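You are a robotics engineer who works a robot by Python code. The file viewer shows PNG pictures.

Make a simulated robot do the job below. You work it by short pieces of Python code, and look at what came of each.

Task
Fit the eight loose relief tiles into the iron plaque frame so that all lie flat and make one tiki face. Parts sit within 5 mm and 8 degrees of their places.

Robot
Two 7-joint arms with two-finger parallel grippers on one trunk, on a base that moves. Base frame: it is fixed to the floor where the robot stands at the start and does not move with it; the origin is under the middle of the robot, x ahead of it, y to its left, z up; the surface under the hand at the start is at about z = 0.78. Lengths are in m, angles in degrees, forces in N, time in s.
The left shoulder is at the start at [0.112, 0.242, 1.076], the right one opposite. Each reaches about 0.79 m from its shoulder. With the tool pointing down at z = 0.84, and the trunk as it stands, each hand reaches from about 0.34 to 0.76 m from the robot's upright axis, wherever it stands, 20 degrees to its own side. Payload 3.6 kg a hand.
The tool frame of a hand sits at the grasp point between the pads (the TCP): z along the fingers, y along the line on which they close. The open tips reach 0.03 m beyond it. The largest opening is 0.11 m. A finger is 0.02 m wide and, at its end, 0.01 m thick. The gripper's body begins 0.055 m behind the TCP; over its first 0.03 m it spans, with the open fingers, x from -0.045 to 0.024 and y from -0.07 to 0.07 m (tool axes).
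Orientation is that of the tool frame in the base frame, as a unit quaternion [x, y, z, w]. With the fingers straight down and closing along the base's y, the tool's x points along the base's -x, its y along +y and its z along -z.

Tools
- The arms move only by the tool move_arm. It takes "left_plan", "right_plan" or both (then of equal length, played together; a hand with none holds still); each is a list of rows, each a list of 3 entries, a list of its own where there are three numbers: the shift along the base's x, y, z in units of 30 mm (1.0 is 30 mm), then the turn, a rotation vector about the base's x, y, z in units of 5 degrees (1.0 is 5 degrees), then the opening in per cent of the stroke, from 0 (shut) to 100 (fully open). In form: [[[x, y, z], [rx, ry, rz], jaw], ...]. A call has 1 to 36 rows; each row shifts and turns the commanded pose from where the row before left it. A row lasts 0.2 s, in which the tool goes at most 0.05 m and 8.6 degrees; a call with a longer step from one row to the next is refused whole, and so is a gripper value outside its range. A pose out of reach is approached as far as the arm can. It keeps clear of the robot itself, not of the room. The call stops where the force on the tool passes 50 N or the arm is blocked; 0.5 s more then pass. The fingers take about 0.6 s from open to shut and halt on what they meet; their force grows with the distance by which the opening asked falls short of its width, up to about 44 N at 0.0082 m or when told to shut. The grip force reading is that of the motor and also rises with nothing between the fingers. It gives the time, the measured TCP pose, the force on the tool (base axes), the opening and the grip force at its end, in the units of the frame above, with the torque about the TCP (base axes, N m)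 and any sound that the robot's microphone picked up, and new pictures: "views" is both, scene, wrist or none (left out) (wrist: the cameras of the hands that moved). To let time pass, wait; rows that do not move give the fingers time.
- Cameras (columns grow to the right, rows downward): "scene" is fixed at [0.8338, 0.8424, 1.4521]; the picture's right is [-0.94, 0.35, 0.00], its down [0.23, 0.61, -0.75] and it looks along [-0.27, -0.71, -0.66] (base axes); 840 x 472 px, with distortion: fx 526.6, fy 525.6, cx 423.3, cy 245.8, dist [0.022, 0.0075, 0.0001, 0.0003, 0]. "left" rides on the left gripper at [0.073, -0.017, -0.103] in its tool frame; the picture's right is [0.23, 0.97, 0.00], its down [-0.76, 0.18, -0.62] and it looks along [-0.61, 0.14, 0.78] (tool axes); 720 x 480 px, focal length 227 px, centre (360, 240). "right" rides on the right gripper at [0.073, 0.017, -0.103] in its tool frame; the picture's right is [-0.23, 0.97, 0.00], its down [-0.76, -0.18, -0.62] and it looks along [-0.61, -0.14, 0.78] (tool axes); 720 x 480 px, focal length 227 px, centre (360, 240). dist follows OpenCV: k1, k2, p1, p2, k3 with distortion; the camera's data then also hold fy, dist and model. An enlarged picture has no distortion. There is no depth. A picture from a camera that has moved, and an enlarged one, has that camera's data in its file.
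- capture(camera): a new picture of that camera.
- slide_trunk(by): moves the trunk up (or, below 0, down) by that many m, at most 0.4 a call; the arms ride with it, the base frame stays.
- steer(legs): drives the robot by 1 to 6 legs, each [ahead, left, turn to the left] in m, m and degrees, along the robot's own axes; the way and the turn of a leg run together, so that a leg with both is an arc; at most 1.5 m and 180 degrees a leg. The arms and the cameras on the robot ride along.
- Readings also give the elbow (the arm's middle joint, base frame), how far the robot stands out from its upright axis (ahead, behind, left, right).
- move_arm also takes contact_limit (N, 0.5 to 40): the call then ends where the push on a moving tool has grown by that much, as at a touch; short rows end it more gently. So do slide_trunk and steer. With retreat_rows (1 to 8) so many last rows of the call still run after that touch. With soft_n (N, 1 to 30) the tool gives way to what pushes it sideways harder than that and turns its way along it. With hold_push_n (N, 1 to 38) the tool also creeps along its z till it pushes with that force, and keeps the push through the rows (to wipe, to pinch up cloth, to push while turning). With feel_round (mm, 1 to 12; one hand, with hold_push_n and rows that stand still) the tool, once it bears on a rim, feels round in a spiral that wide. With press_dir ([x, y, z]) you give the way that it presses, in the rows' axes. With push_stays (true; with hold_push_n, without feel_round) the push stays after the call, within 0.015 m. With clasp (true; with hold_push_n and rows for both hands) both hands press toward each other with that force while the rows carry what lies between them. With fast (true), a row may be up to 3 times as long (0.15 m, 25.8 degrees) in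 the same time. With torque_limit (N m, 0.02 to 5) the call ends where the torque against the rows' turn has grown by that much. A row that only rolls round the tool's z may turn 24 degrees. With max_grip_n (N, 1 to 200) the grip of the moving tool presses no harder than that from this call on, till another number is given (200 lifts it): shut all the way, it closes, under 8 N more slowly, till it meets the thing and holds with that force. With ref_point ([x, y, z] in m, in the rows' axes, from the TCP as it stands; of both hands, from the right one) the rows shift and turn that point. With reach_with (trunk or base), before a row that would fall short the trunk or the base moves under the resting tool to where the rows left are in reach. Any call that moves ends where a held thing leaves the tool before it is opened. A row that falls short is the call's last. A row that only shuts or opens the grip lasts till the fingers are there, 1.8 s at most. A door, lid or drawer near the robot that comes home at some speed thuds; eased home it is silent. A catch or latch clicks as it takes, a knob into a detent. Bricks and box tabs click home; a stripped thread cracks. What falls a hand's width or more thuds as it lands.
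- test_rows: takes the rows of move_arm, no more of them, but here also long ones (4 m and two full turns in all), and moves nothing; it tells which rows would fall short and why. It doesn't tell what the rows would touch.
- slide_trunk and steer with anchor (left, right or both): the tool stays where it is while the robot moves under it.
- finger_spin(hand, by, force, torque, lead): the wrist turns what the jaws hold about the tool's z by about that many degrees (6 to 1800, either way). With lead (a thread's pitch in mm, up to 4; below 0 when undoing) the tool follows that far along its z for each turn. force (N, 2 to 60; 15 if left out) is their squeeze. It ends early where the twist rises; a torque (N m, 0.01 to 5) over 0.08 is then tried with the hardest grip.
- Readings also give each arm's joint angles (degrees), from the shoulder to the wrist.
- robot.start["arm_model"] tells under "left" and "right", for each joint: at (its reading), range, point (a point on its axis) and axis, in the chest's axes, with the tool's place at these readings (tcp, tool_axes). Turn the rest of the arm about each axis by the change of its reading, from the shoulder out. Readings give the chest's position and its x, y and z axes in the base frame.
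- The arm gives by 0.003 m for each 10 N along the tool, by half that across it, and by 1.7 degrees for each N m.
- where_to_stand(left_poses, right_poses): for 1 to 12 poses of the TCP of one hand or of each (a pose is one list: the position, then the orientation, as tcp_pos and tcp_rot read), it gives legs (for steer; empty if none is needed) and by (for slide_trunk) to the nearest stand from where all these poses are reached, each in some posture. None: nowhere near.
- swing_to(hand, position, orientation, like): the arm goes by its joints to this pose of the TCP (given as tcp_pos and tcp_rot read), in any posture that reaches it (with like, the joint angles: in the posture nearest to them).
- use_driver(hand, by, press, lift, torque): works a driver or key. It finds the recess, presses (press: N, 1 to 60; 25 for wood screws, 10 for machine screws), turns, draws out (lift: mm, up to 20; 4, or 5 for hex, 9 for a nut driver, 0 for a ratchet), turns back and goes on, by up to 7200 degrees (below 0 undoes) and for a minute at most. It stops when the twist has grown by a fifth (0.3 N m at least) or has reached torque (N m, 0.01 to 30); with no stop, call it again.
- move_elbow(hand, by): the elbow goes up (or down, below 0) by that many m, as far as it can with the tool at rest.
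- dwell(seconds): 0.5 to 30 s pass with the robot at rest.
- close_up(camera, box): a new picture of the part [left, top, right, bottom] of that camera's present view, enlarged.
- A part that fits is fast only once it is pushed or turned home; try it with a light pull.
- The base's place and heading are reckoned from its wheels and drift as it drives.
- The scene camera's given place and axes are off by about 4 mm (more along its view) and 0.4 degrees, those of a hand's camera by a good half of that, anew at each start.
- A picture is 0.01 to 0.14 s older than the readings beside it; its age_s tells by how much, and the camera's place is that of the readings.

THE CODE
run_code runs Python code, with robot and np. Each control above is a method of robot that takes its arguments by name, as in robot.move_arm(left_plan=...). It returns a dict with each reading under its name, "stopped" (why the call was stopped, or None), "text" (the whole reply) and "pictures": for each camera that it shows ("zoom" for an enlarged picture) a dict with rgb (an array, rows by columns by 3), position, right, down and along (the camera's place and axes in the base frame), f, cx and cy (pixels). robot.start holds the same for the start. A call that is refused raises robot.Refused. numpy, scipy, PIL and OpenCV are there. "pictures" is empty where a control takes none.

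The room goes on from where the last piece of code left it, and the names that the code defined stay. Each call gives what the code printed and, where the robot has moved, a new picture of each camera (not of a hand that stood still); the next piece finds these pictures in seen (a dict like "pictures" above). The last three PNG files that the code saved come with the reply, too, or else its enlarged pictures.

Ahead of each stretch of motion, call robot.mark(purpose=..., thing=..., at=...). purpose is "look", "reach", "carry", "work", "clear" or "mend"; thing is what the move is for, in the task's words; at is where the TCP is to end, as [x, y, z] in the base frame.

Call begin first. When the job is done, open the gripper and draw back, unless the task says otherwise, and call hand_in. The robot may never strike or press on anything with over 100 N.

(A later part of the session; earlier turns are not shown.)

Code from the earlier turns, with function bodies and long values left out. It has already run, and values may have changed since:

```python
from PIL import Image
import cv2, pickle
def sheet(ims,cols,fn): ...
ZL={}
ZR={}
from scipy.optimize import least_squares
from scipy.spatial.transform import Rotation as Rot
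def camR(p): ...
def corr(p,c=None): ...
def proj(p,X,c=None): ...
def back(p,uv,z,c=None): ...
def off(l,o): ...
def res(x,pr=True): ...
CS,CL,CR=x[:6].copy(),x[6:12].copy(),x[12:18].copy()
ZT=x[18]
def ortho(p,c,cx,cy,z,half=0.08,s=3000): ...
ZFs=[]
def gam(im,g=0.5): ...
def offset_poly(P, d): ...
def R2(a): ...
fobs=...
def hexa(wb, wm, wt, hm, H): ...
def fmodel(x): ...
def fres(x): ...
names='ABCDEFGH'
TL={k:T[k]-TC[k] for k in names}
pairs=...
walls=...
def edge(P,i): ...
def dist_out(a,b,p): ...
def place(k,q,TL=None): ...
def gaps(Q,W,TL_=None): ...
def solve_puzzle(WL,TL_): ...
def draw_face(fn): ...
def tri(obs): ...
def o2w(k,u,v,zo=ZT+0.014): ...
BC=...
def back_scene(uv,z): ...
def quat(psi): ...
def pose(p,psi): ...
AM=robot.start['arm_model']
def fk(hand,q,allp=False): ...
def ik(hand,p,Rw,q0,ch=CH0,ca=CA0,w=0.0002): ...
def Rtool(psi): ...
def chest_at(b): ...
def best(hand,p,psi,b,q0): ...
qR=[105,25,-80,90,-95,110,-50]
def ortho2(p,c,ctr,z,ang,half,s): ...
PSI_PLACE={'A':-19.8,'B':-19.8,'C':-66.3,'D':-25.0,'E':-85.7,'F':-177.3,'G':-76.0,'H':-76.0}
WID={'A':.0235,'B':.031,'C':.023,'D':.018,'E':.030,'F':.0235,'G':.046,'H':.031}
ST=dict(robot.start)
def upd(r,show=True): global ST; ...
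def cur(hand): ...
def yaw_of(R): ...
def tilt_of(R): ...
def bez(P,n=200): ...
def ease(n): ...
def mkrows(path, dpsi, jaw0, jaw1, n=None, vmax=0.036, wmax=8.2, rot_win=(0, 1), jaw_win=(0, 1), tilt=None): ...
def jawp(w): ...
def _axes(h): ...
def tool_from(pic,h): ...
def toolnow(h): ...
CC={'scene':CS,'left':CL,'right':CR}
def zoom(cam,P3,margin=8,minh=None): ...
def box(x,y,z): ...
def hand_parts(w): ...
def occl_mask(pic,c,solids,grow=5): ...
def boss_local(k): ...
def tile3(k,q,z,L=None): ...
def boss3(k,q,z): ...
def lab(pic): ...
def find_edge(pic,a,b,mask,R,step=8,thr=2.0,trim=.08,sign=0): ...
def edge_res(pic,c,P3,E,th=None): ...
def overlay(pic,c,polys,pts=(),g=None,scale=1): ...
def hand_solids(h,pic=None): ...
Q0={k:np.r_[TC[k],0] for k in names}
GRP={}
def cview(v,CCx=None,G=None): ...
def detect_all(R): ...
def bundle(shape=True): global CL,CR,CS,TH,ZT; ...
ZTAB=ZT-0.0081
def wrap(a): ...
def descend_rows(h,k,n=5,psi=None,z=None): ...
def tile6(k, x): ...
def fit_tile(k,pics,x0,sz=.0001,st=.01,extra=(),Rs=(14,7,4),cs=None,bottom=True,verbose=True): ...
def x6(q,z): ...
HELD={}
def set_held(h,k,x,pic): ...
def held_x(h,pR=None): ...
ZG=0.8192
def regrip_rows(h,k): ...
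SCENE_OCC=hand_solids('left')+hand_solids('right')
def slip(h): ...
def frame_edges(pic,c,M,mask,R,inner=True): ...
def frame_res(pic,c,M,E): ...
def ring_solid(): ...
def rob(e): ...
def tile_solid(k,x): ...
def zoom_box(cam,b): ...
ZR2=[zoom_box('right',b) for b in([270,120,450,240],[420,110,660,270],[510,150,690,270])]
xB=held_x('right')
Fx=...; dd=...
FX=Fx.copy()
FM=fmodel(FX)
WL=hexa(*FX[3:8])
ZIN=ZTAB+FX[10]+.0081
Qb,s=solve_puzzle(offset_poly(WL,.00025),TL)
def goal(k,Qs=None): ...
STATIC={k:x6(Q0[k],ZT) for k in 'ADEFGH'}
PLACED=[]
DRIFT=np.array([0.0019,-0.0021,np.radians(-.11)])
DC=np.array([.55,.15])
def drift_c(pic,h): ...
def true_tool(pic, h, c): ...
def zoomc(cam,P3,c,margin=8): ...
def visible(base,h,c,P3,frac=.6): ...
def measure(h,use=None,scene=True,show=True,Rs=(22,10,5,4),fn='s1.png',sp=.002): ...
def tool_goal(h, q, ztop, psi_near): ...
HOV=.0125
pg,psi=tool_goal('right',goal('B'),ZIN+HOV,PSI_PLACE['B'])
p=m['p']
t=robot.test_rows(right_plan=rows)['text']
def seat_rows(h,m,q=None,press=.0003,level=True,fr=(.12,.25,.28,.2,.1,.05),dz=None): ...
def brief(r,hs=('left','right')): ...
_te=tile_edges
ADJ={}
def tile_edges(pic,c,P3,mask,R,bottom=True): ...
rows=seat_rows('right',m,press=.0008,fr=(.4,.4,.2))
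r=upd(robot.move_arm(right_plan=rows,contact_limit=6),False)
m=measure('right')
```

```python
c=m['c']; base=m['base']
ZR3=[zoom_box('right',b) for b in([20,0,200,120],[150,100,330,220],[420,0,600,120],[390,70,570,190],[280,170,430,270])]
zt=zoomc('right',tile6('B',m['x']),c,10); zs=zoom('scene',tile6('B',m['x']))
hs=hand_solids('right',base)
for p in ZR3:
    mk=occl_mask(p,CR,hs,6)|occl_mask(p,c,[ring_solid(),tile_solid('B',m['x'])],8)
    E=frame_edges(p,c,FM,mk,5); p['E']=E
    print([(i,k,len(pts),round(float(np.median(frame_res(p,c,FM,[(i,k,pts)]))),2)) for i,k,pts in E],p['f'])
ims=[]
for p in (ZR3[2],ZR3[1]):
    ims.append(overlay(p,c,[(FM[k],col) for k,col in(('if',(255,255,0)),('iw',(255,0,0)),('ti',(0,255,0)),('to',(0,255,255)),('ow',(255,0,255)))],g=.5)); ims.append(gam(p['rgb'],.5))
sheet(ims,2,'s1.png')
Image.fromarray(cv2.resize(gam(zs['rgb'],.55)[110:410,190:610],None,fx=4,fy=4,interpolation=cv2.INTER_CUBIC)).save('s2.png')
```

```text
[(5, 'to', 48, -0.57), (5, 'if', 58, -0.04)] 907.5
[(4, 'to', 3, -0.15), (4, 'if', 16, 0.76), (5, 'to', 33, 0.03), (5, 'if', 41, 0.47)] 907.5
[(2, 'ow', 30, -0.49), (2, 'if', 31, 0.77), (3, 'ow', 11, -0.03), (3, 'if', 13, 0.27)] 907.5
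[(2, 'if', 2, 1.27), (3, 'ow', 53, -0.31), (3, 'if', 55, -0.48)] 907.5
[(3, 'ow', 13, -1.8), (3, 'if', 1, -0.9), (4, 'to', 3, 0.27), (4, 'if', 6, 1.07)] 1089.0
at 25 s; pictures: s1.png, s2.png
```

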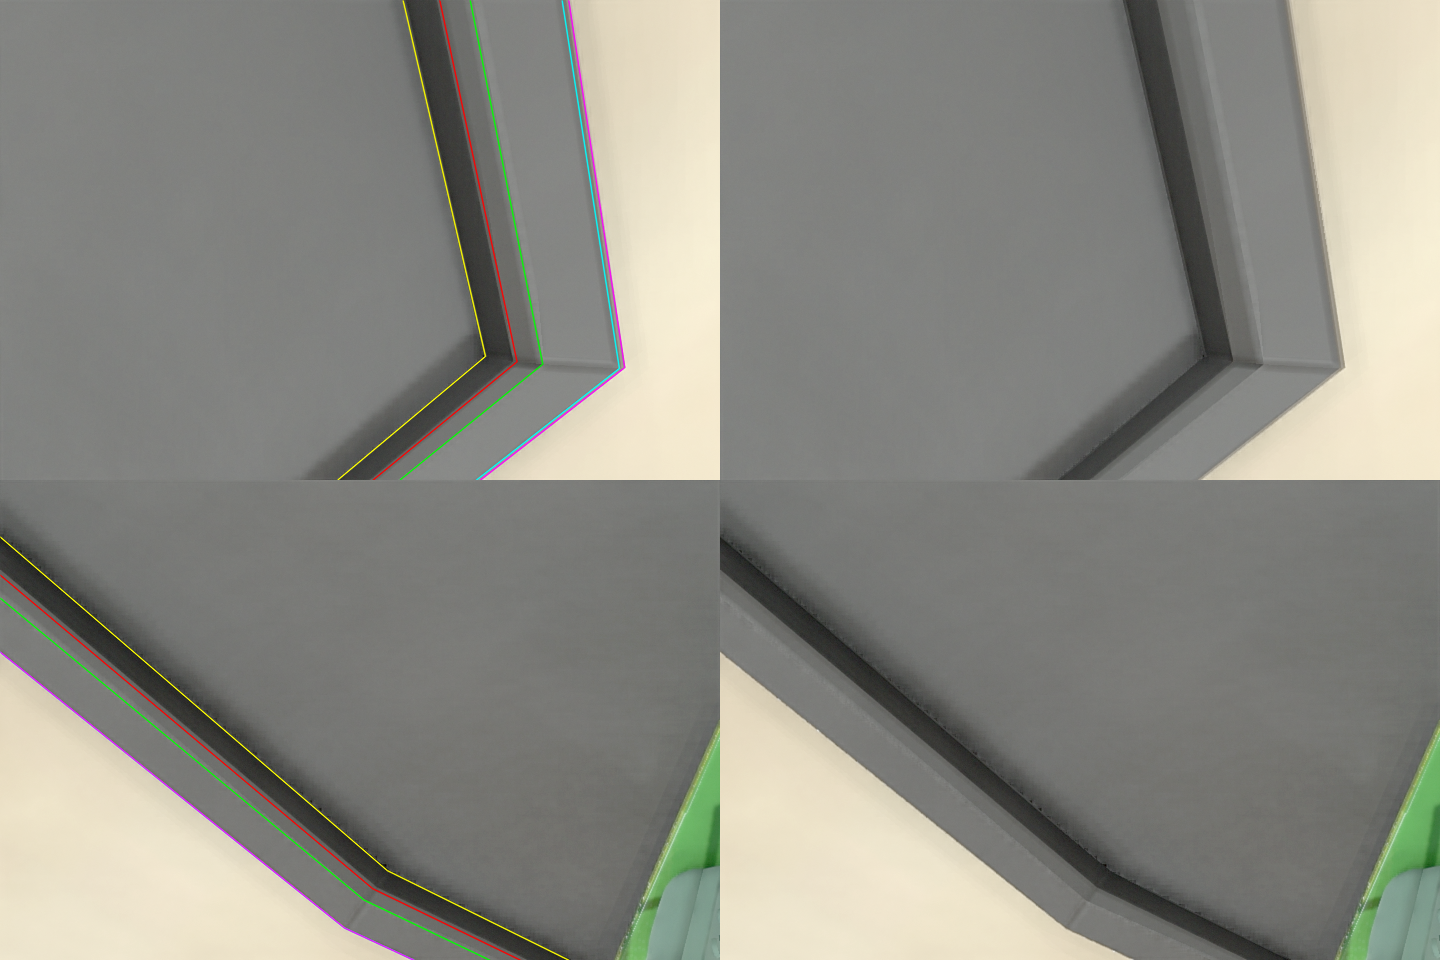

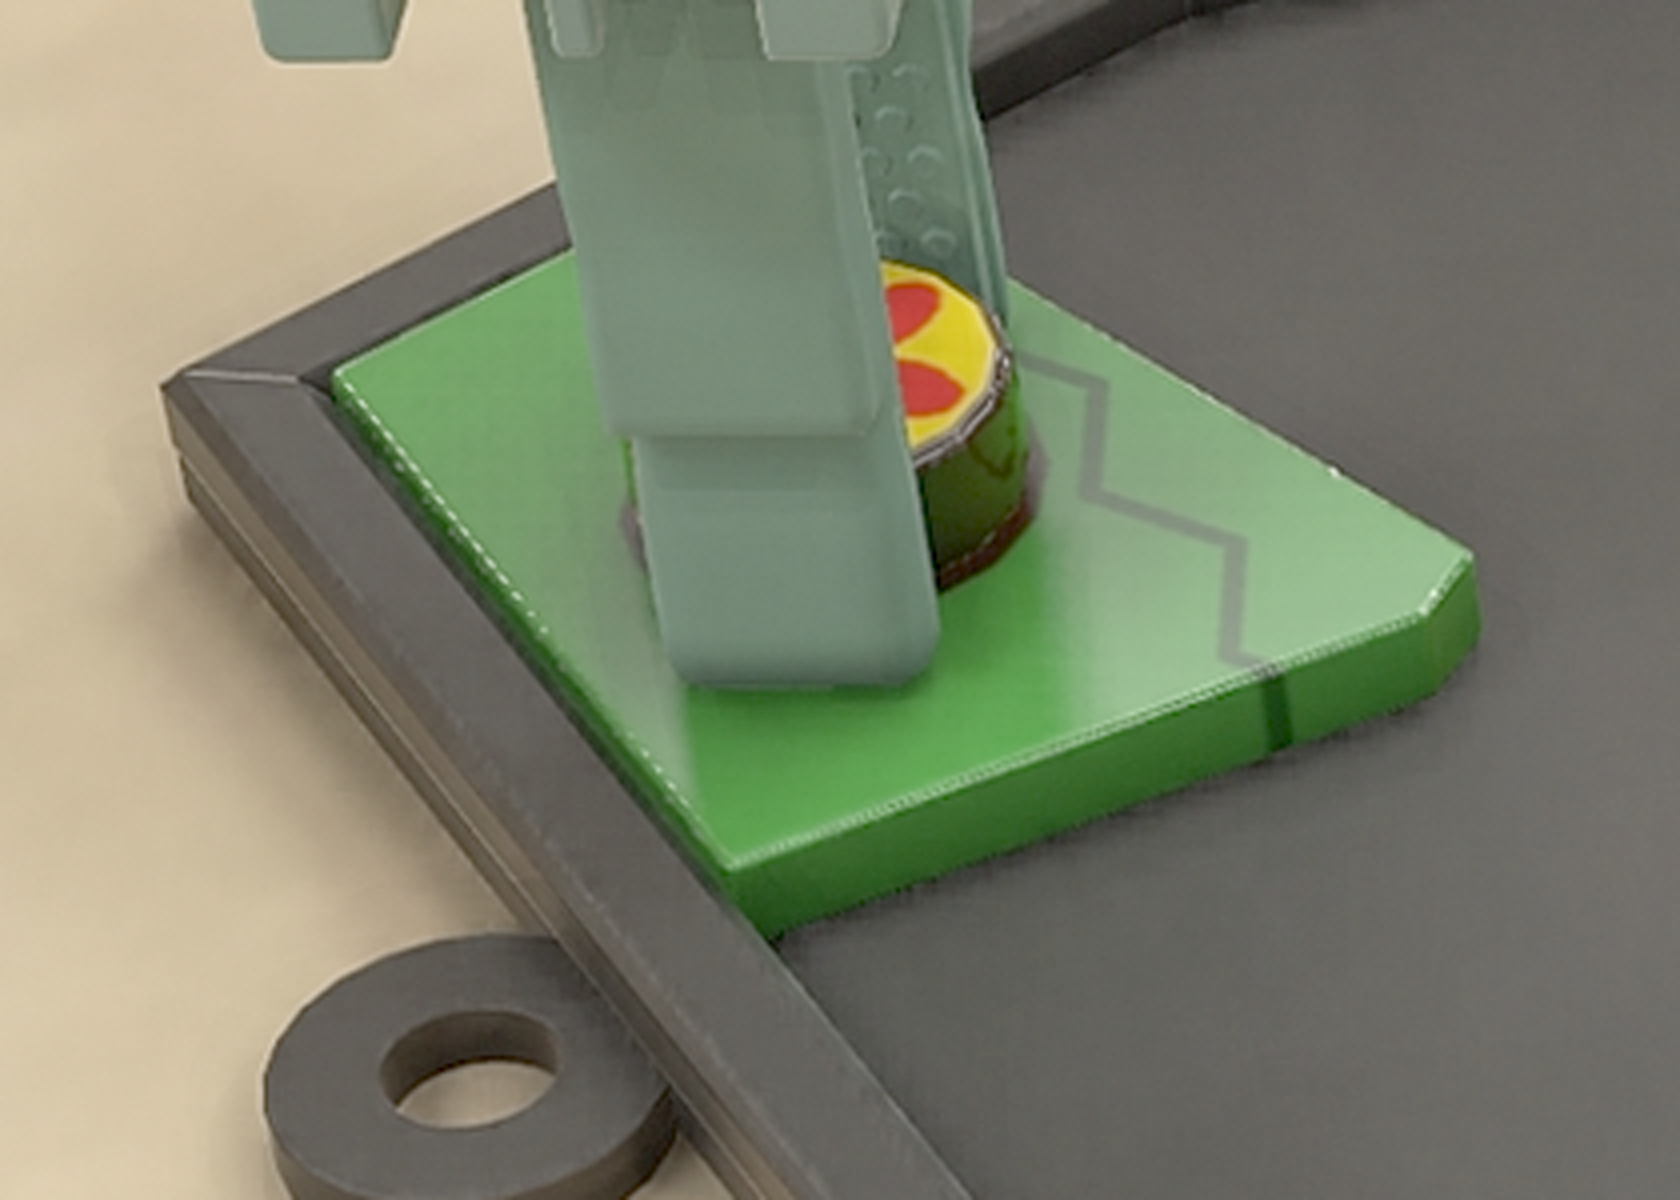

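```python
def fmodel2(x):
    Pl=hexa(*x[3:8]); w,ci,tb,h,czi,co,czo,tof=x[8:16]
    W=Pl@R2(x[2]).T+x[:2]
    L={'if':(0,tb),'iw':(0,h-czi),'ti':(ci,h),'to':(w-co,h),'ow':(w,h-czo),'of':(w,tof),'ob':(w,0)}
    return {k:np.c_[offset_poly(W,d),np.full(6,ZTAB+z)] for k,(d,z) in L.items()}
def iw_edges(pic,c,M,mask,R):
    E=[];H,W=pic['rgb'].shape[:2]; uv={k:proj(pic,M[k],c) for k in('if','iw','to')}; Rc,t=corr(pic,c)
    for i in range(6):
        j=(i+1)%6
        if min(((M['ob'][[i,j]]-t)@Rc[2]))<.03: continue
        a,b=uv['iw'][i],uv['iw'][j]; d=(b-a)/np.linalg.norm(b-a); nrm=np.array([-d[1],d[0]]); so=np.sign(nrm@(uv['to'][i]+uv['to'][j]-2*a))
        if -so*nrm@((uv['if'][i]+uv['if'][j])/2-a)<8: continue
        P=a+np.linspace(.04,.96,400)[:,None]*(b-a); ok=(P[:,0]>0)&(P[:,0]<W)&(P[:,1]>0)&(P[:,1]<H)
        if ok.sum()>2: E.append((i,'iw',find_edge(pic,P[ok][0],P[ok][-1],mask,R,step=10,thr=.6,trim=0,sign=so)))
    return [e for e in E if len(e[2])]
c3=m['c'].copy(); xB3=m['x'].copy()
FV=[(p,lambda d:CS) for p in ZFs]+[(ZR['FR'],lambda d:CR+GRP['R0']+d[6:12]),(ZL['FR'],lambda d:CL+GRP['L0']+d[12:18])]+[(p,lambda d:CR+d[:6]) for p in ZR2]+[(p,lambda d:c3+d[18:24]) for p in ZR3]
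d4=np.r_[dd,np.zeros(6)]; F2=np.r_[FX[:10],FX[10],FX[10]+FX[11],FX[12],FX[9],FX[12],FX[10]]
for R in(5,4,4):
    M=fmodel2(F2); EE=[]
    for p,cf in FV:
        mk=occl_mask(p,cf(d4),[ring_solid()],8)
        if p['cam']!='scene': mk|=occl_mask(p,CC[p['cam']],hand_solids(p['cam'],p),8)
        if any(p is q for q in ZR2): mk|=occl_mask(p,CR,[tile_solid('B',xB)],12)
        if any(p is q for q in ZR3): mk|=occl_mask(p,c3,[tile_solid('B',xB3)],12)
        EE.append(frame_edges(p,cf(d4),M,mk,R)+iw_edges(p,cf(d4),M,mk,R))
    def f(x):
        M=fmodel2(x[:16]); d=x[16:]
        man=np.concatenate([proj(ZFs[n],M[t][i],CS)[0]-np.array([u,v])/2 for n,i,t,u,v in fobs])
        return np.r_[rob(np.concatenate([frame_res(p,cf(d),M,E) for (p,cf),E in zip(FV,EE)])),man/1.5,d[:6]/np.r_[[.004]*3,[.01]*3],d[6:18]/np.tile(np.r_[[.0006]*3,[.002]*3],2),d[18:]/np.r_[[.004]*3,[.005]*3]]
    s=least_squares(f,np.r_[F2,d4],x_scale=.001); F2=s.x[:16]; d4=s.x[16:]
print(F2[:2],np.degrees(F2[2]),F2[3:]*1000); print('sd',np.sqrt(np.diag(np.linalg.inv(s.jac.T@s.jac)))[:16]*1000); print(d4.reshape(4,6)*np.r_[[1000]*3,[57.3]*3])
M=fmodel2(F2)
for (p,cf),E in zip(FV,EE): print(p['cam'],[(i,k,len(pts),round(float(np.median(frame_res(p,cf(d4),M,[(i,k,pts)]))),2)) for i,k,pts in E])
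FM=M; FX=np.r_[F2[:8],FX[8:]]; WL=hexa(*FX[3:8]); Q,s=solve_puzzle(WL,TL); print('gaps',s.x[-2:]*1000)
Qb,s=solve_puzzle(offset_poly(WL,.00025),TL)
m=measure('right',show=False)
```

```text
[0.6594 0.0337] 14.033762373783068 [ 59.9835  90.1642  76.2022 155.232  240.3839  11.0079   2.029    5.8438  13.5947   1.9374   1.3776   1.6664   5.2375]
sd [0.0713 0.1575 0.5285 0.164  0.1656 0.1558 0.1632 0.2494 0.1339 0.2034 0.2202 0.1729 0.1612 0.136  0.1885 0.3263]
[[ 1.2957  1.237   2.2231 -0.0212 -0.0643 -0.1815]
 [-0.0662 -0.0948  0.0468 -0.019   0.0248 -0.0052]
 [ 0.0919 -0.0301 -0.0353 -0.0243 -0.0079 -0.0039]
 [-1.3446  0.2593 -0.1726 -0.0711 -0.253  -0.2022]]
scene [(0, 'ow', 5, -0.06), (0, 'if', 12, -0.08), (1, 'ob', 26, 0.01), (2, 'ob', 10, -0.01), (3, 'ob', 16, -0.51), (4, 'to', 24, -0.18), (4, 'if', 21, 0.18), (5, 'to', 25, -0.09), (5, 'if', 38, 0.53), (0, 'iw', 10, -0.13), (4, 'iw', 22, -0.67), (5, 'iw', 33, -0.49)]
scene [(0, 'ow', 27, -0.08), (0, 'if', 23, -0.21), (1, 'ob', 32, -0.14), (4, 'to', 7, -0.18), (4, 'if', 9, 0.28), (5, 'to', 42, -0.04), (5, 'if', 40, 0.58), (0, 'iw', 23, -0.11), (4, 'iw', 8, -0.72), (5, 'iw', 40, -0.42)]
scene [(1, 'ob', 30, 0.1), (2, 'ob', 29, 0.14), (3, 'ob', 22, -0.29), (4, 'to', 13, -0.27), (4, 'if', 18, 0.08), (4, 'iw', 15, -0.8)]
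right [(0, 'ob', 28, 0.03), (1, 'ow', 7, -0.12), (5, 'ow', 24, -0.03)]
left [(0, 'ob', 31, 0.0), (1, 'ob', 15, 0.09), (5, 'to', 28, 0.33), (5, 'if', 26, -0.14), (5, 'iw', 25, -0.17)]
right [(0, 'ow', 5, -0.06), (1, 'ob', 20, 0.02)]
right [(1, 'ob', 20, 0.13), (2, 'ob', 31, -0.05), (3, 'to', 19, 0.02), (3, 'if', 16, 0.17), (3, 'iw', 15, -0.22)]
right [(3, 'to', 25, -0.02), (3, 'if', 22, 0.13), (3, 'iw', 20, -0.08)]
right [(5, 'to', 49, -0.06), (5, 'if', 58, -0.62), (5, 'iw', 58, 0.63)]
right [(4, 'to', 3, -0.08), (4, 'if', 16, 0.1), (5, 'to', 33, -0.2), (5, 'if', 40, -0.49), (4, 'iw', 12, 0.32), (5, 'iw', 39, 0.35)]
right [(2, 'ow', 30, -0.12), (2, 'if', 31, 0.45), (3, 'ow', 12, -0.05), (3, 'if', 13, 0.23), (2, 'iw', 31, -0.26), (3, 'iw', 13, -0.01)]
right [(2, 'if', 2, 0.75), (3, 'ow', 52, 0.04), (3, 'if', 54, -0.09), (2, 'iw', 3, -0.2), (3, 'iw', 46, -0.13)]
right [(3, 'ow', 13, 0.31), (4, 'to', 2, -0.03), (4, 'if', 6, 0.07), (4, 'iw', 5, 0.42)]
gaps [1.994  0.7459]
right tool [0.7583 0.0221 0.8251] yaw -19.74 tilt [-0.06 -0.06] | vs reckoned+drift mm [1.14 1.23 0.67] -0.06 n/med [(301, 0.24), (82, 0.37), (76, 0.74)] []
 in hand moved [ 0.01 -0.   -0.15] [ 0.01 -0.11 -0.08]
 tile B off goal mm [0.29 0.25] yaw 0.10 above seat 1.47 tilt [ 0.24 -0.14]
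at 25 s; pictures: 270_zoom.png, 272_zoom.png, 274_zoom.png
```

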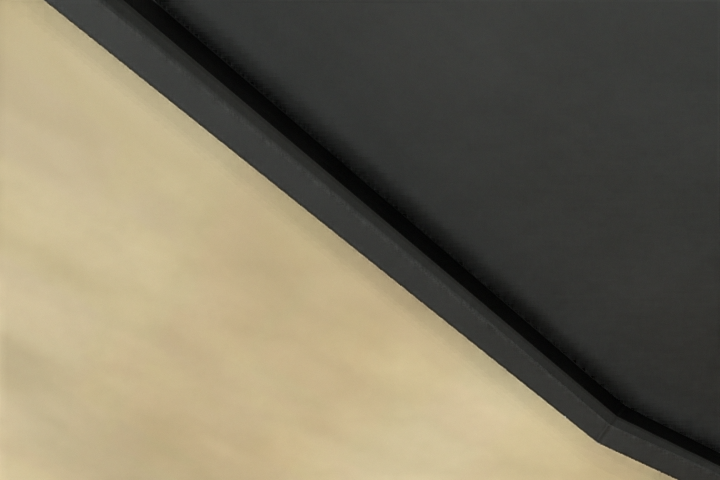

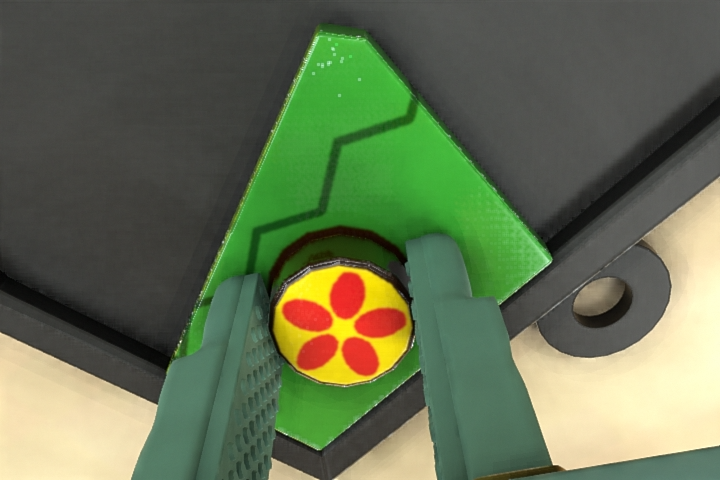

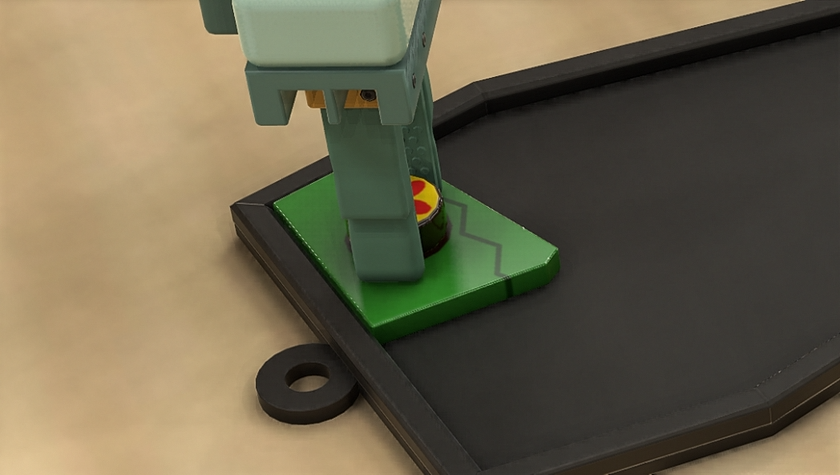

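```python
ZIN=0.7948; Qb={k:v.copy() for k,v in Q.items()}
DL={k:(np.degrees(Q[k][2]+FX[2])+180)%360-180 for k in names}
def bpos(): return tuple(ST['robot x, y, heading'])
def qnow(h): return np.array(ST[h+'_joint angles'])
def chest_now(): return np.array(ST['chest position']),np.array(ST['chest axes']).T
def ikinfo(h,p,psi,q0=None):
    ch,ca=chest_now(); lo,hi=np.array(AM[h]['range']).T
    q,ep,er=ik(h,p,Rtool(psi),qnow(h) if q0 is None else np.array(q0,float),ch,ca,w=.0005); return q.round(0),round(ep*1000,1),round(er,1),np.min(np.minimum(q-lo,hi-q)).round(0)
for psi in(-71,-93.6,-48.6):
    print(psi,ikinfo('right',np.r_[BC['A'],ZG],psi,qR),ikinfo('right',np.r_[BC['A'],.87],psi,qR))
    p=m['p']; print(robot.test_rows(right_plan=[[[0,0,1.5],[0,0,0],40],[((np.r_[BC['A'],.87]-p-[0,0,.045])/.03).tolist(),[0,0,(psi+19.7)/5],40],[[0,0,-.05/.03],[0,0,0],40]])['text'])
```

```text
-71 (array([ 122.,   28., -123.,  144., -121.,   75.,  -16.]), np.float64(3.9), np.float64(1.0), np.float64(0.0)) (array([ 131.,   29., -118.,  144., -106.,   76.,  -22.]), np.float64(8.3), np.float64(2.3), np.float64(0.0))
right hand would fall short: row 2, 3 (row 2: joint 4 at its end (1 is at the shoulder); short by 0.018 m and 3.0 degrees; the last pose is in reach with the trunk moved by 0.05 m; with reach_with the robot looks for a place from which the rows are in reach)
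-93.6 (array([ 119.,   29., -120.,  144., -123.,   79.,    5.]), np.float64(3.9), np.float64(1.0), np.float64(0.0)) (array([ 140.,   24., -126.,  144.,  -99.,   64.,    3.]), np.float64(8.3), np.float64(2.3), np.float64(0.0))
right hand would fall short: row 2, 3 (row 2: joint 4 at its end (1 is at the shoulder); short by 0.018 m and 4.0 degrees; the last pose is in reach with the trunk moved by 0.05 m; with reach_with the robot looks for a place from which the rows are in reach)
-48.6 (array([ 122.,   27., -123.,  144., -121.,   75.,  -38.]), np.float64(3.9), np.float64(1.0), np.float64(0.0)) (array([ 140.,   24., -126.,  144., -100.,   64.,  -42.]), np.float64(8.3), np.float64(2.3), np.float64(0.0))
right hand would fall short: row 2, 3 (row 2: joint 4 at its end (1 is at the shoulder); short by 0.018 m and 1.0 degrees; the last pose is in reach with the trunk moved by 0.05 m; with reach_with the robot looks for a place from which the rows are in reach)
at 25 s; pictures: scene
```

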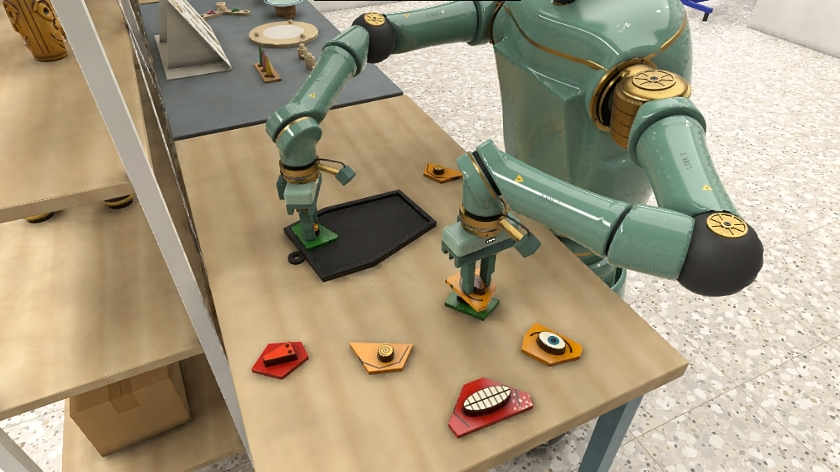

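```python
def pad(rows,n,front=0,jaw=None):
    j0=rows[0][2] if jaw is None else jaw
    rows=[[[0,0,0],[0,0,0],j0] for _ in range(front)]+rows
    return rows+[[[0,0,0],[0,0,0],rows[-1][2]] for _ in range(n-len(rows))]
def let_go(h,m):
    k=HELD[h]['k']; x=m['x']; STATIC[k]=x6(x[:3],ZIN); PLACED.append(k); del HELD[h]
def leave_rows(p,jo,end,dpsi,jaw1,**kw):
    # open, rise straight clear of the boss, then flow on to end
    p1=p+[0,0,.018]; top=max(end[2],p1[2])+.025
    path=np.r_[np.linspace(p,p1,10),bez([p1,np.r_[p1[:2],top],np.r_[end[:2],top],end])]
    L=np.linalg.norm(np.diff(path,axis=0),axis=1).sum()
    return [[[0,0,0],[0,0,0],jo]]+mkrows(path,dpsi,jo,jaw1,rot_win=(.025/L,1),jaw_win=(.03/L,.7),**kw)
mR=m
ml=measure('left',show=False)
pg,psi=tool_goal('left',goal('C'),ZIN+HOV,PSI_PLACE['C']); p=ml['p']
rowsL=mkrows(bez([p,p+[.06,-.08,.01],pg+[-.015,.03,.035],pg]),wrap(psi-yaw_of(ml['R'])),0,0,vmax=.034,rot_win=(0,.9))
park=np.array([.52,-.12,.88])
rowsR=leave_rows(mR['p'],jawp(.046),park,-33,jawp(WID['A']+.025),vmax=.04)
n=max(len(rowsR),len(rowsL)+4); rowsL=pad(rowsL,n,4); rowsR=pad(rowsR,n)
t=robot.test_rows(left_plan=rowsL,right_plan=rowsR)['text']; print(n,t,pg,psi)
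Pl=p+np.cumsum([r_[0] for r_ in rowsL],0)*.03; Pr=mR['p']+np.cumsum([r_[0] for r_ in rowsR],0)*.03; print(np.linalg.norm(Pl-Pr,axis=1).round(2)); print(Pr[:5],Pl[-6:])
```

```text
left tool [0.5388 0.2997 0.8611] yaw -81.17 tilt [-0.28 -0.1 ] | vs reckoned+drift mm [-0.98 -0.54  0.34] -0.07 n/med [(328, 0.47), (115, 0.24), (86, 0.55)] ['D', 'F', 'G']
 in hand moved [-0.09  0.06  0.07] [-0.09 -0.09  0.  ]
 tile C off goal mm [-166.52  301.31] yaw -13.13 above seat 35.88 tilt [-0.05  0.09]
17 every row is in reach [ 0.7037 -0.003   0.8378] -68.04015833452785
[0.36 0.36 0.35 0.35 0.35 0.33 0.31 0.29 0.28 0.28 0.28 0.26 0.24 0.23 0.22 0.22 0.22]
[[ 0.7583  0.0221  0.8251]
 [ 0.7583  0.0221  0.8325]
 [ 0.7556  0.0205  0.854 ]
 [ 0.7301  0.0052  0.8748]
 [ 0.6997 -0.0129  0.885 ]] [[ 0.6504  0.1054  0.8649]
 [ 0.6651  0.076   0.8622]
 [ 0.6796  0.0466  0.8578]
 [ 0.6936  0.0177  0.8501]
 [ 0.7014  0.0015  0.8419]
 [ 0.7037 -0.003   0.8378]]
at 25 s; pictures: scene, 286_zoom.png, 288_zoom.png, 290_zoom.png
```

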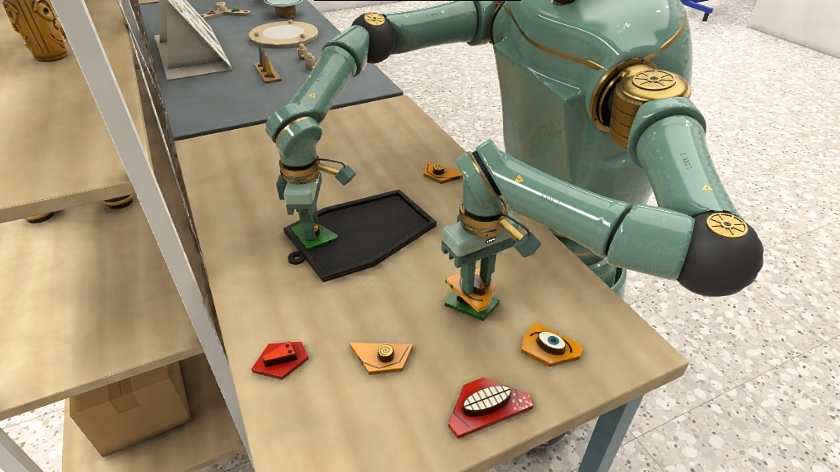

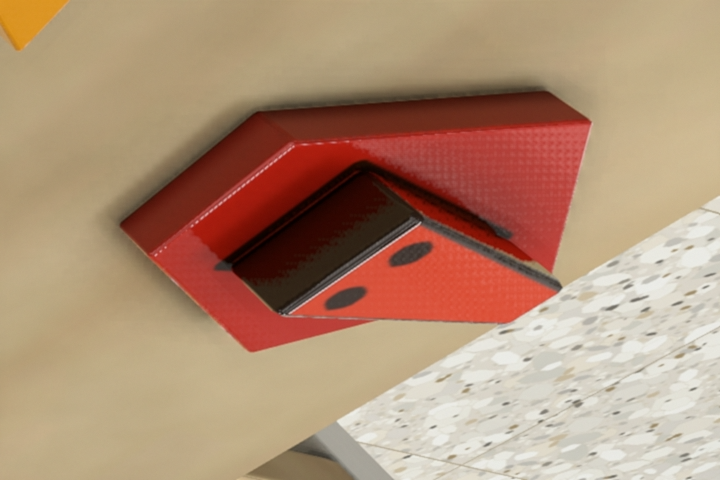

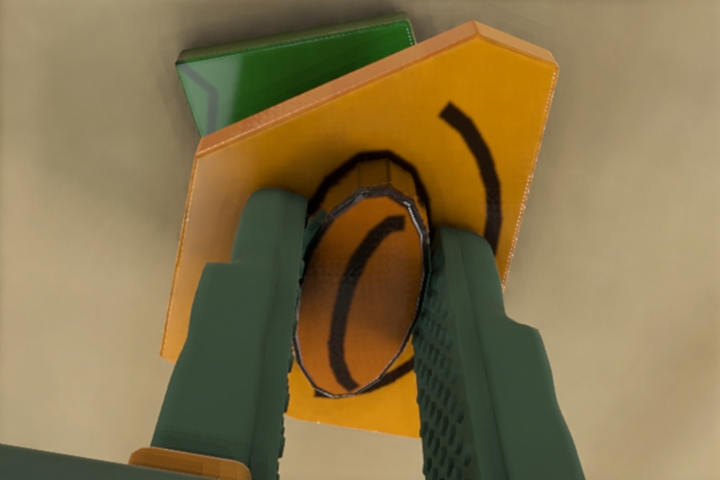

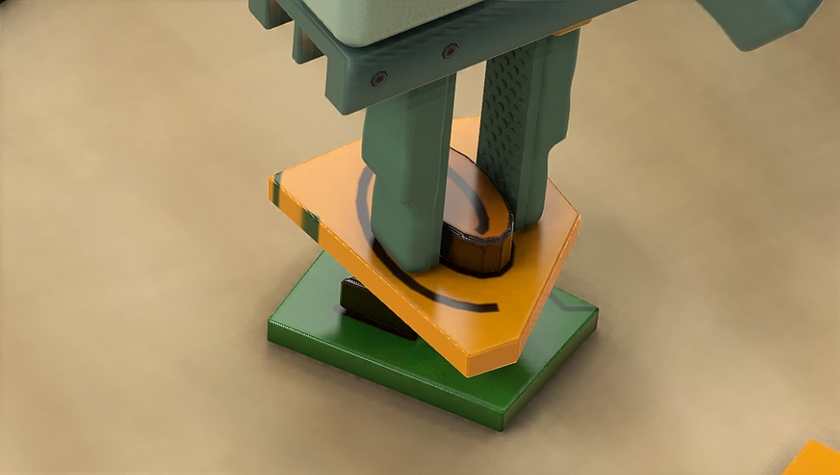

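```python
def pdist(A,B):
    # separation of two convex polygons (negative: overlap)
    best=-1e9
    for P,Q_ in((A,B),(B,A)):
        e=np.roll(P,-1,0)-P; n=np.c_[-e[:,1],e[:,0]]/np.maximum(1e-9,np.linalg.norm(e,axis=1))[:,None]
        n*=np.sign(np.sum(n*(P-P.mean(0)),1))[:,None]
        best=max(best,((Q_@n.T).min(0)-np.sum(n*P,1)).max())
    return best
def clearance(h,p,R,rows,held=True,w0=None,skip=()):
    worst=(1,None); w=ST[h+'_grip_width'] if w0 is None else w0; obs=[]
    for j,x in STATIC.items():
        if j in skip: continue
        b=boss3(j,x[:3],x[3]); obs+=[(j+'boss',b[:len(b)//2,:2],x[3]+.0138),(j,tile6(j,x)[:,:2],x[3])]
    obs.append(('frame',FM['ow'][:,:2],FM['to'][0,2]))
    for n,r_ in enumerate(rows):
        for _ in range(4):
            p=p+np.array(r_[0])*.03/4; R=Rot.from_rotvec(np.radians(np.array(r_[1])*5/4))*R
            w=WID[HELD[h]['k']] if held else r_[2]*.0011; parts=[]
            for s in(1,-1):
                F=R.apply(np.array([[.01,s*w/2,.03],[-.01,s*w/2,.03],[-.01,s*(w/2+.011),.03],[.01,s*(w/2+.011),.03]]))+p; parts.append(F)
            if held: parts.append(tile6(HELD[h]['k'],held_x(h,(p,R)))-[0,0,.0085])
            for i,F in enumerate(parts):
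                for nm,P,z in obs:
                    dz=F[:,2].min()-z
                    if dz>.03 or (i<2 and 'boss' not in nm): continue
                    d=max(dz,pdist(F[:,:2],P))
                    if d<worst[0]: worst=(round(float(d),4),(nm,'row',n,'part',i))
    return worst
let_go('right',mR)
print(clearance('left',p,ml['R'],rowsL),clearance('right',mR['p'],mR['R'],rowsR,False))
robot.mark(purpose='carry',thing='shut-eye tile',at=(pg-[0,0,HOV]).tolist())
r=upd(robot.move_arm(left_plan=rowsL,right_plan=rowsR),False); brief(r); print(r['left_joint angles'],r['right_joint angles'])
def refit_placed(ks,show=False):
    global SCENE_OCC
    SCENE_OCC=[S+np.r_[DRIFT[:2],0] for S in hand_solids('left')+hand_solids('right')]; ims=[]
    for k in ks:
        ex=[boss3(j,STATIC[j][:3],STATIC[j][3]) for j in STATIC if j!=k]+[tile_solid(H['k'],held_x(h))+np.r_[DRIFT[:2],0] for h,H in HELD.items()]
        zs=zoom('scene',tile6(k,STATIC[k])); x,im=fit_tile(k,[zs],STATIC[k],extra=ex,Rs=(5,4),sz=.00001,verbose=False); ims+=im
        g=goal(k); print(k,'scene fit: off goal',((x[:2]-g[:2])*1000).round(2),'%.2f'%wrap(np.degrees(x[2]-g[2])),'was',((STATIC[k][:2]-g[:2])*1000).round(2),'%.2f'%wrap(np.degrees(STATIC[k][2]-g[2])))
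        FITS[k]=x
    return ims
FITS={}
refit_placed('B')
m=measure('left')
```

```text
(0.004, ('B', 'row', 16, 'part', 2)) (0.0059, ('Bboss', 'row', 0, 'part', 1))
t 29.5 None [('left', 0.0225, 43.5, [0.8, 0.4, -0.7], [-0.04, -0.01, 0.01]), ('right', 0.0483, 0.1, [0.0, 0.2, 0.0], [0.02, 0.02, 0.0])] []
[99.0, 3.6, -89.3, 70.0, 117.7, -106.5, 32.2] [121.8, 40.0, -108.3, 133.7, -112.6, 90.4, -62.8]
B scene fit: off goal [ 0.24 -0.19] 0.03 was [0.29 0.25] 0.10
left tool [ 0.7033 -0.0035  0.8383] yaw -68.25 tilt [-0.47 -0.32] | vs reckoned+drift mm [ 0.45  0.69 -0.81] -0.13 n/med [(240, 0.36), (57, 0.39), (115, 0.22), (76, 0.42)] ['B']
 in hand moved [-0.1   0.13  0.52] [0.06 0.32 0.05]
 tile C off goal mm [-0.34 -0.62] yaw -0.15 above seat 13.61 tilt [ 0.03 -0.02]
at 30 s; pictures: scene, right, left, s1.png
```

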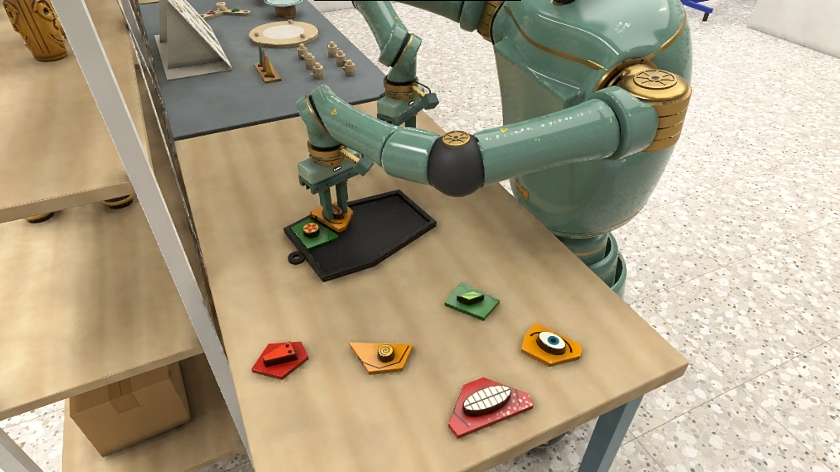

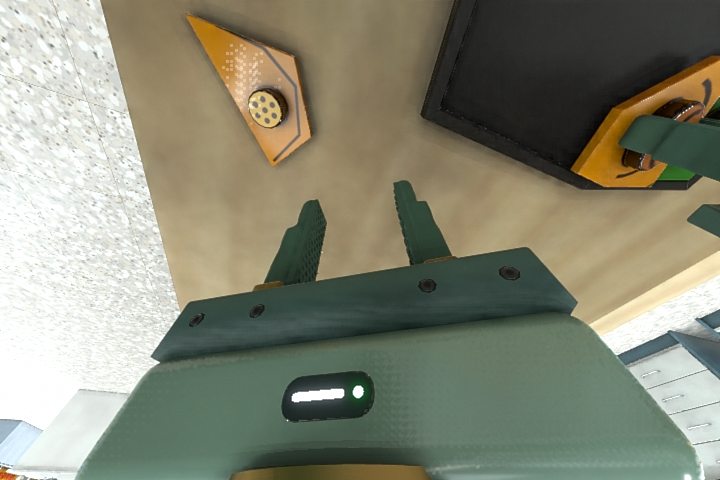

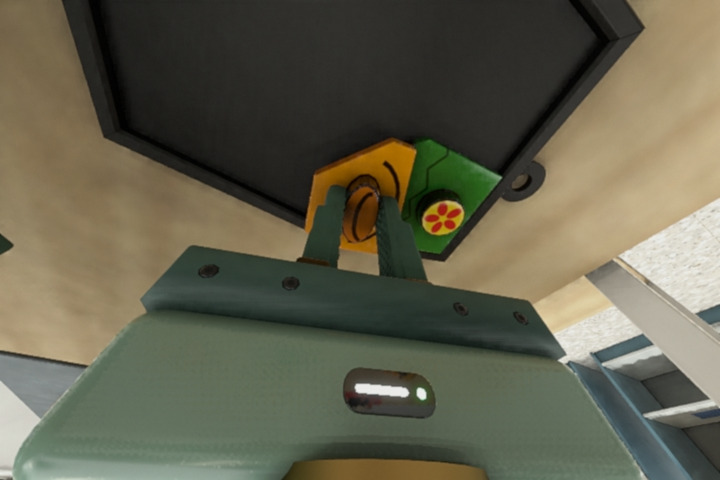

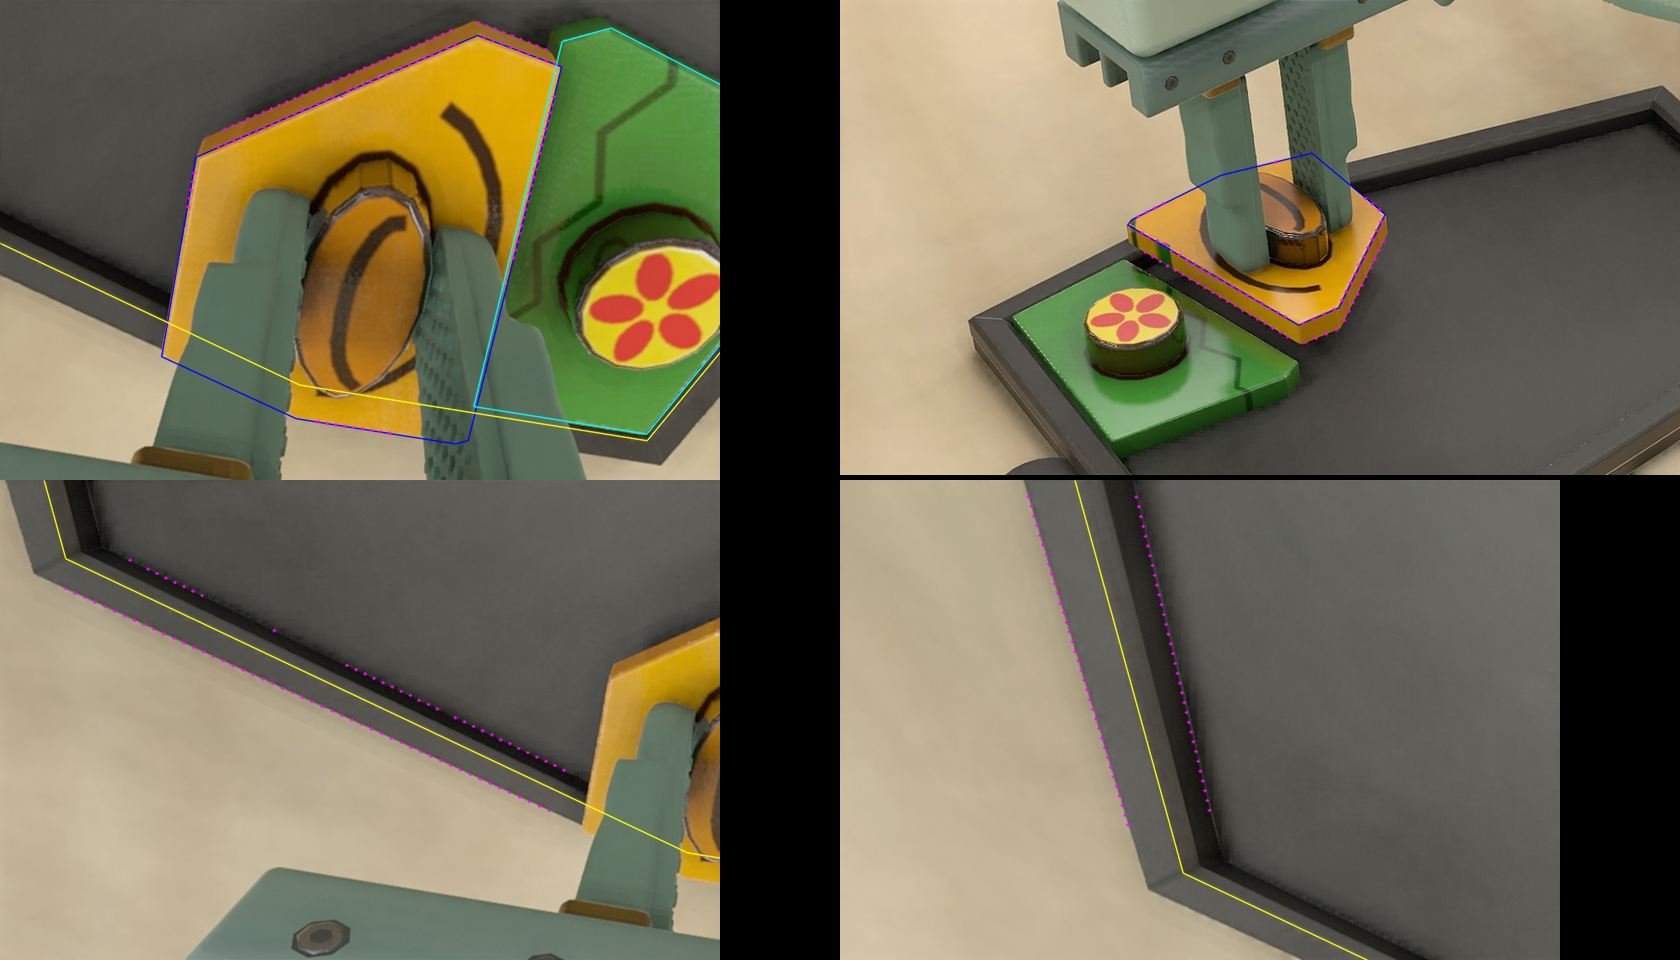

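```python
STATIC['B'][:3]=(STATIC['B'][:3]+FITS['B'][:3])/2
rows=seat_rows('left',m,press=.0006)
r=upd(robot.move_arm(left_plan=rows,contact_limit=6),False); brief(r,['left'])
m=measure('left')
def seam_gaps(k,x):
    P=tile6(k,x)[:,:2]; W=FM['if'][:,:2]; out=[]
    for (kk,i),j in walls:
        if kk==k: a,b=edge(W,j); out.append(('wall%d'%j,[round(-1000*dist_out(a,b,v),1) for v in edge(P,i)]))
    for pr in pairs:
        for (kk,i),(l,j) in(pr,pr[::-1]):
            if kk==k:
                O=tile6(l,STATIC[l])[:,:2] if l in PLACED else tile3(l,goal(l),0)[:,:2]; a,b=edge(O,j); out.append((l if l in PLACED else l+'?',[round(1000*dist_out(a,b,v),1) for v in edge(P,i)]))
    print(' gaps',[(a,[float(v) for v in b]) for a,b in out])
seam_gaps('C',m['x'])
```

```text
t 30.9 None [('left', 0.0225, 44.0, [1.0, 1.6, 2.0], [0.03, 0.05, 0.07])] []
left tool [ 0.704  -0.0027  0.8247] yaw -68.14 tilt [-0.43 -0.13] | vs reckoned+drift mm [ 0.   -0.52 -0.68] -0.16 n/med [(230, 0.47), (80, 0.58), (114, 0.24), (56, 0.3)] ['B']
 in hand moved [ 0.07 -0.03 -0.02] [ 0.02 -0.19 -0.08]
 tile C off goal mm [0.31 0.13] yaw -0.02 above seat -0.03 tilt [-0.12  0.08]
 gaps [('wall5', [0.8, 0.9]), ('wall4', [0.7, 0.7]), ('G?', [2.0, 2.2]), ('A?', [2.3, 2.3]), ('E?', [2.2, 1.8]), ('B', [1.7, 1.8])]
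at 31 s; pictures: scene, left, s1.png
```

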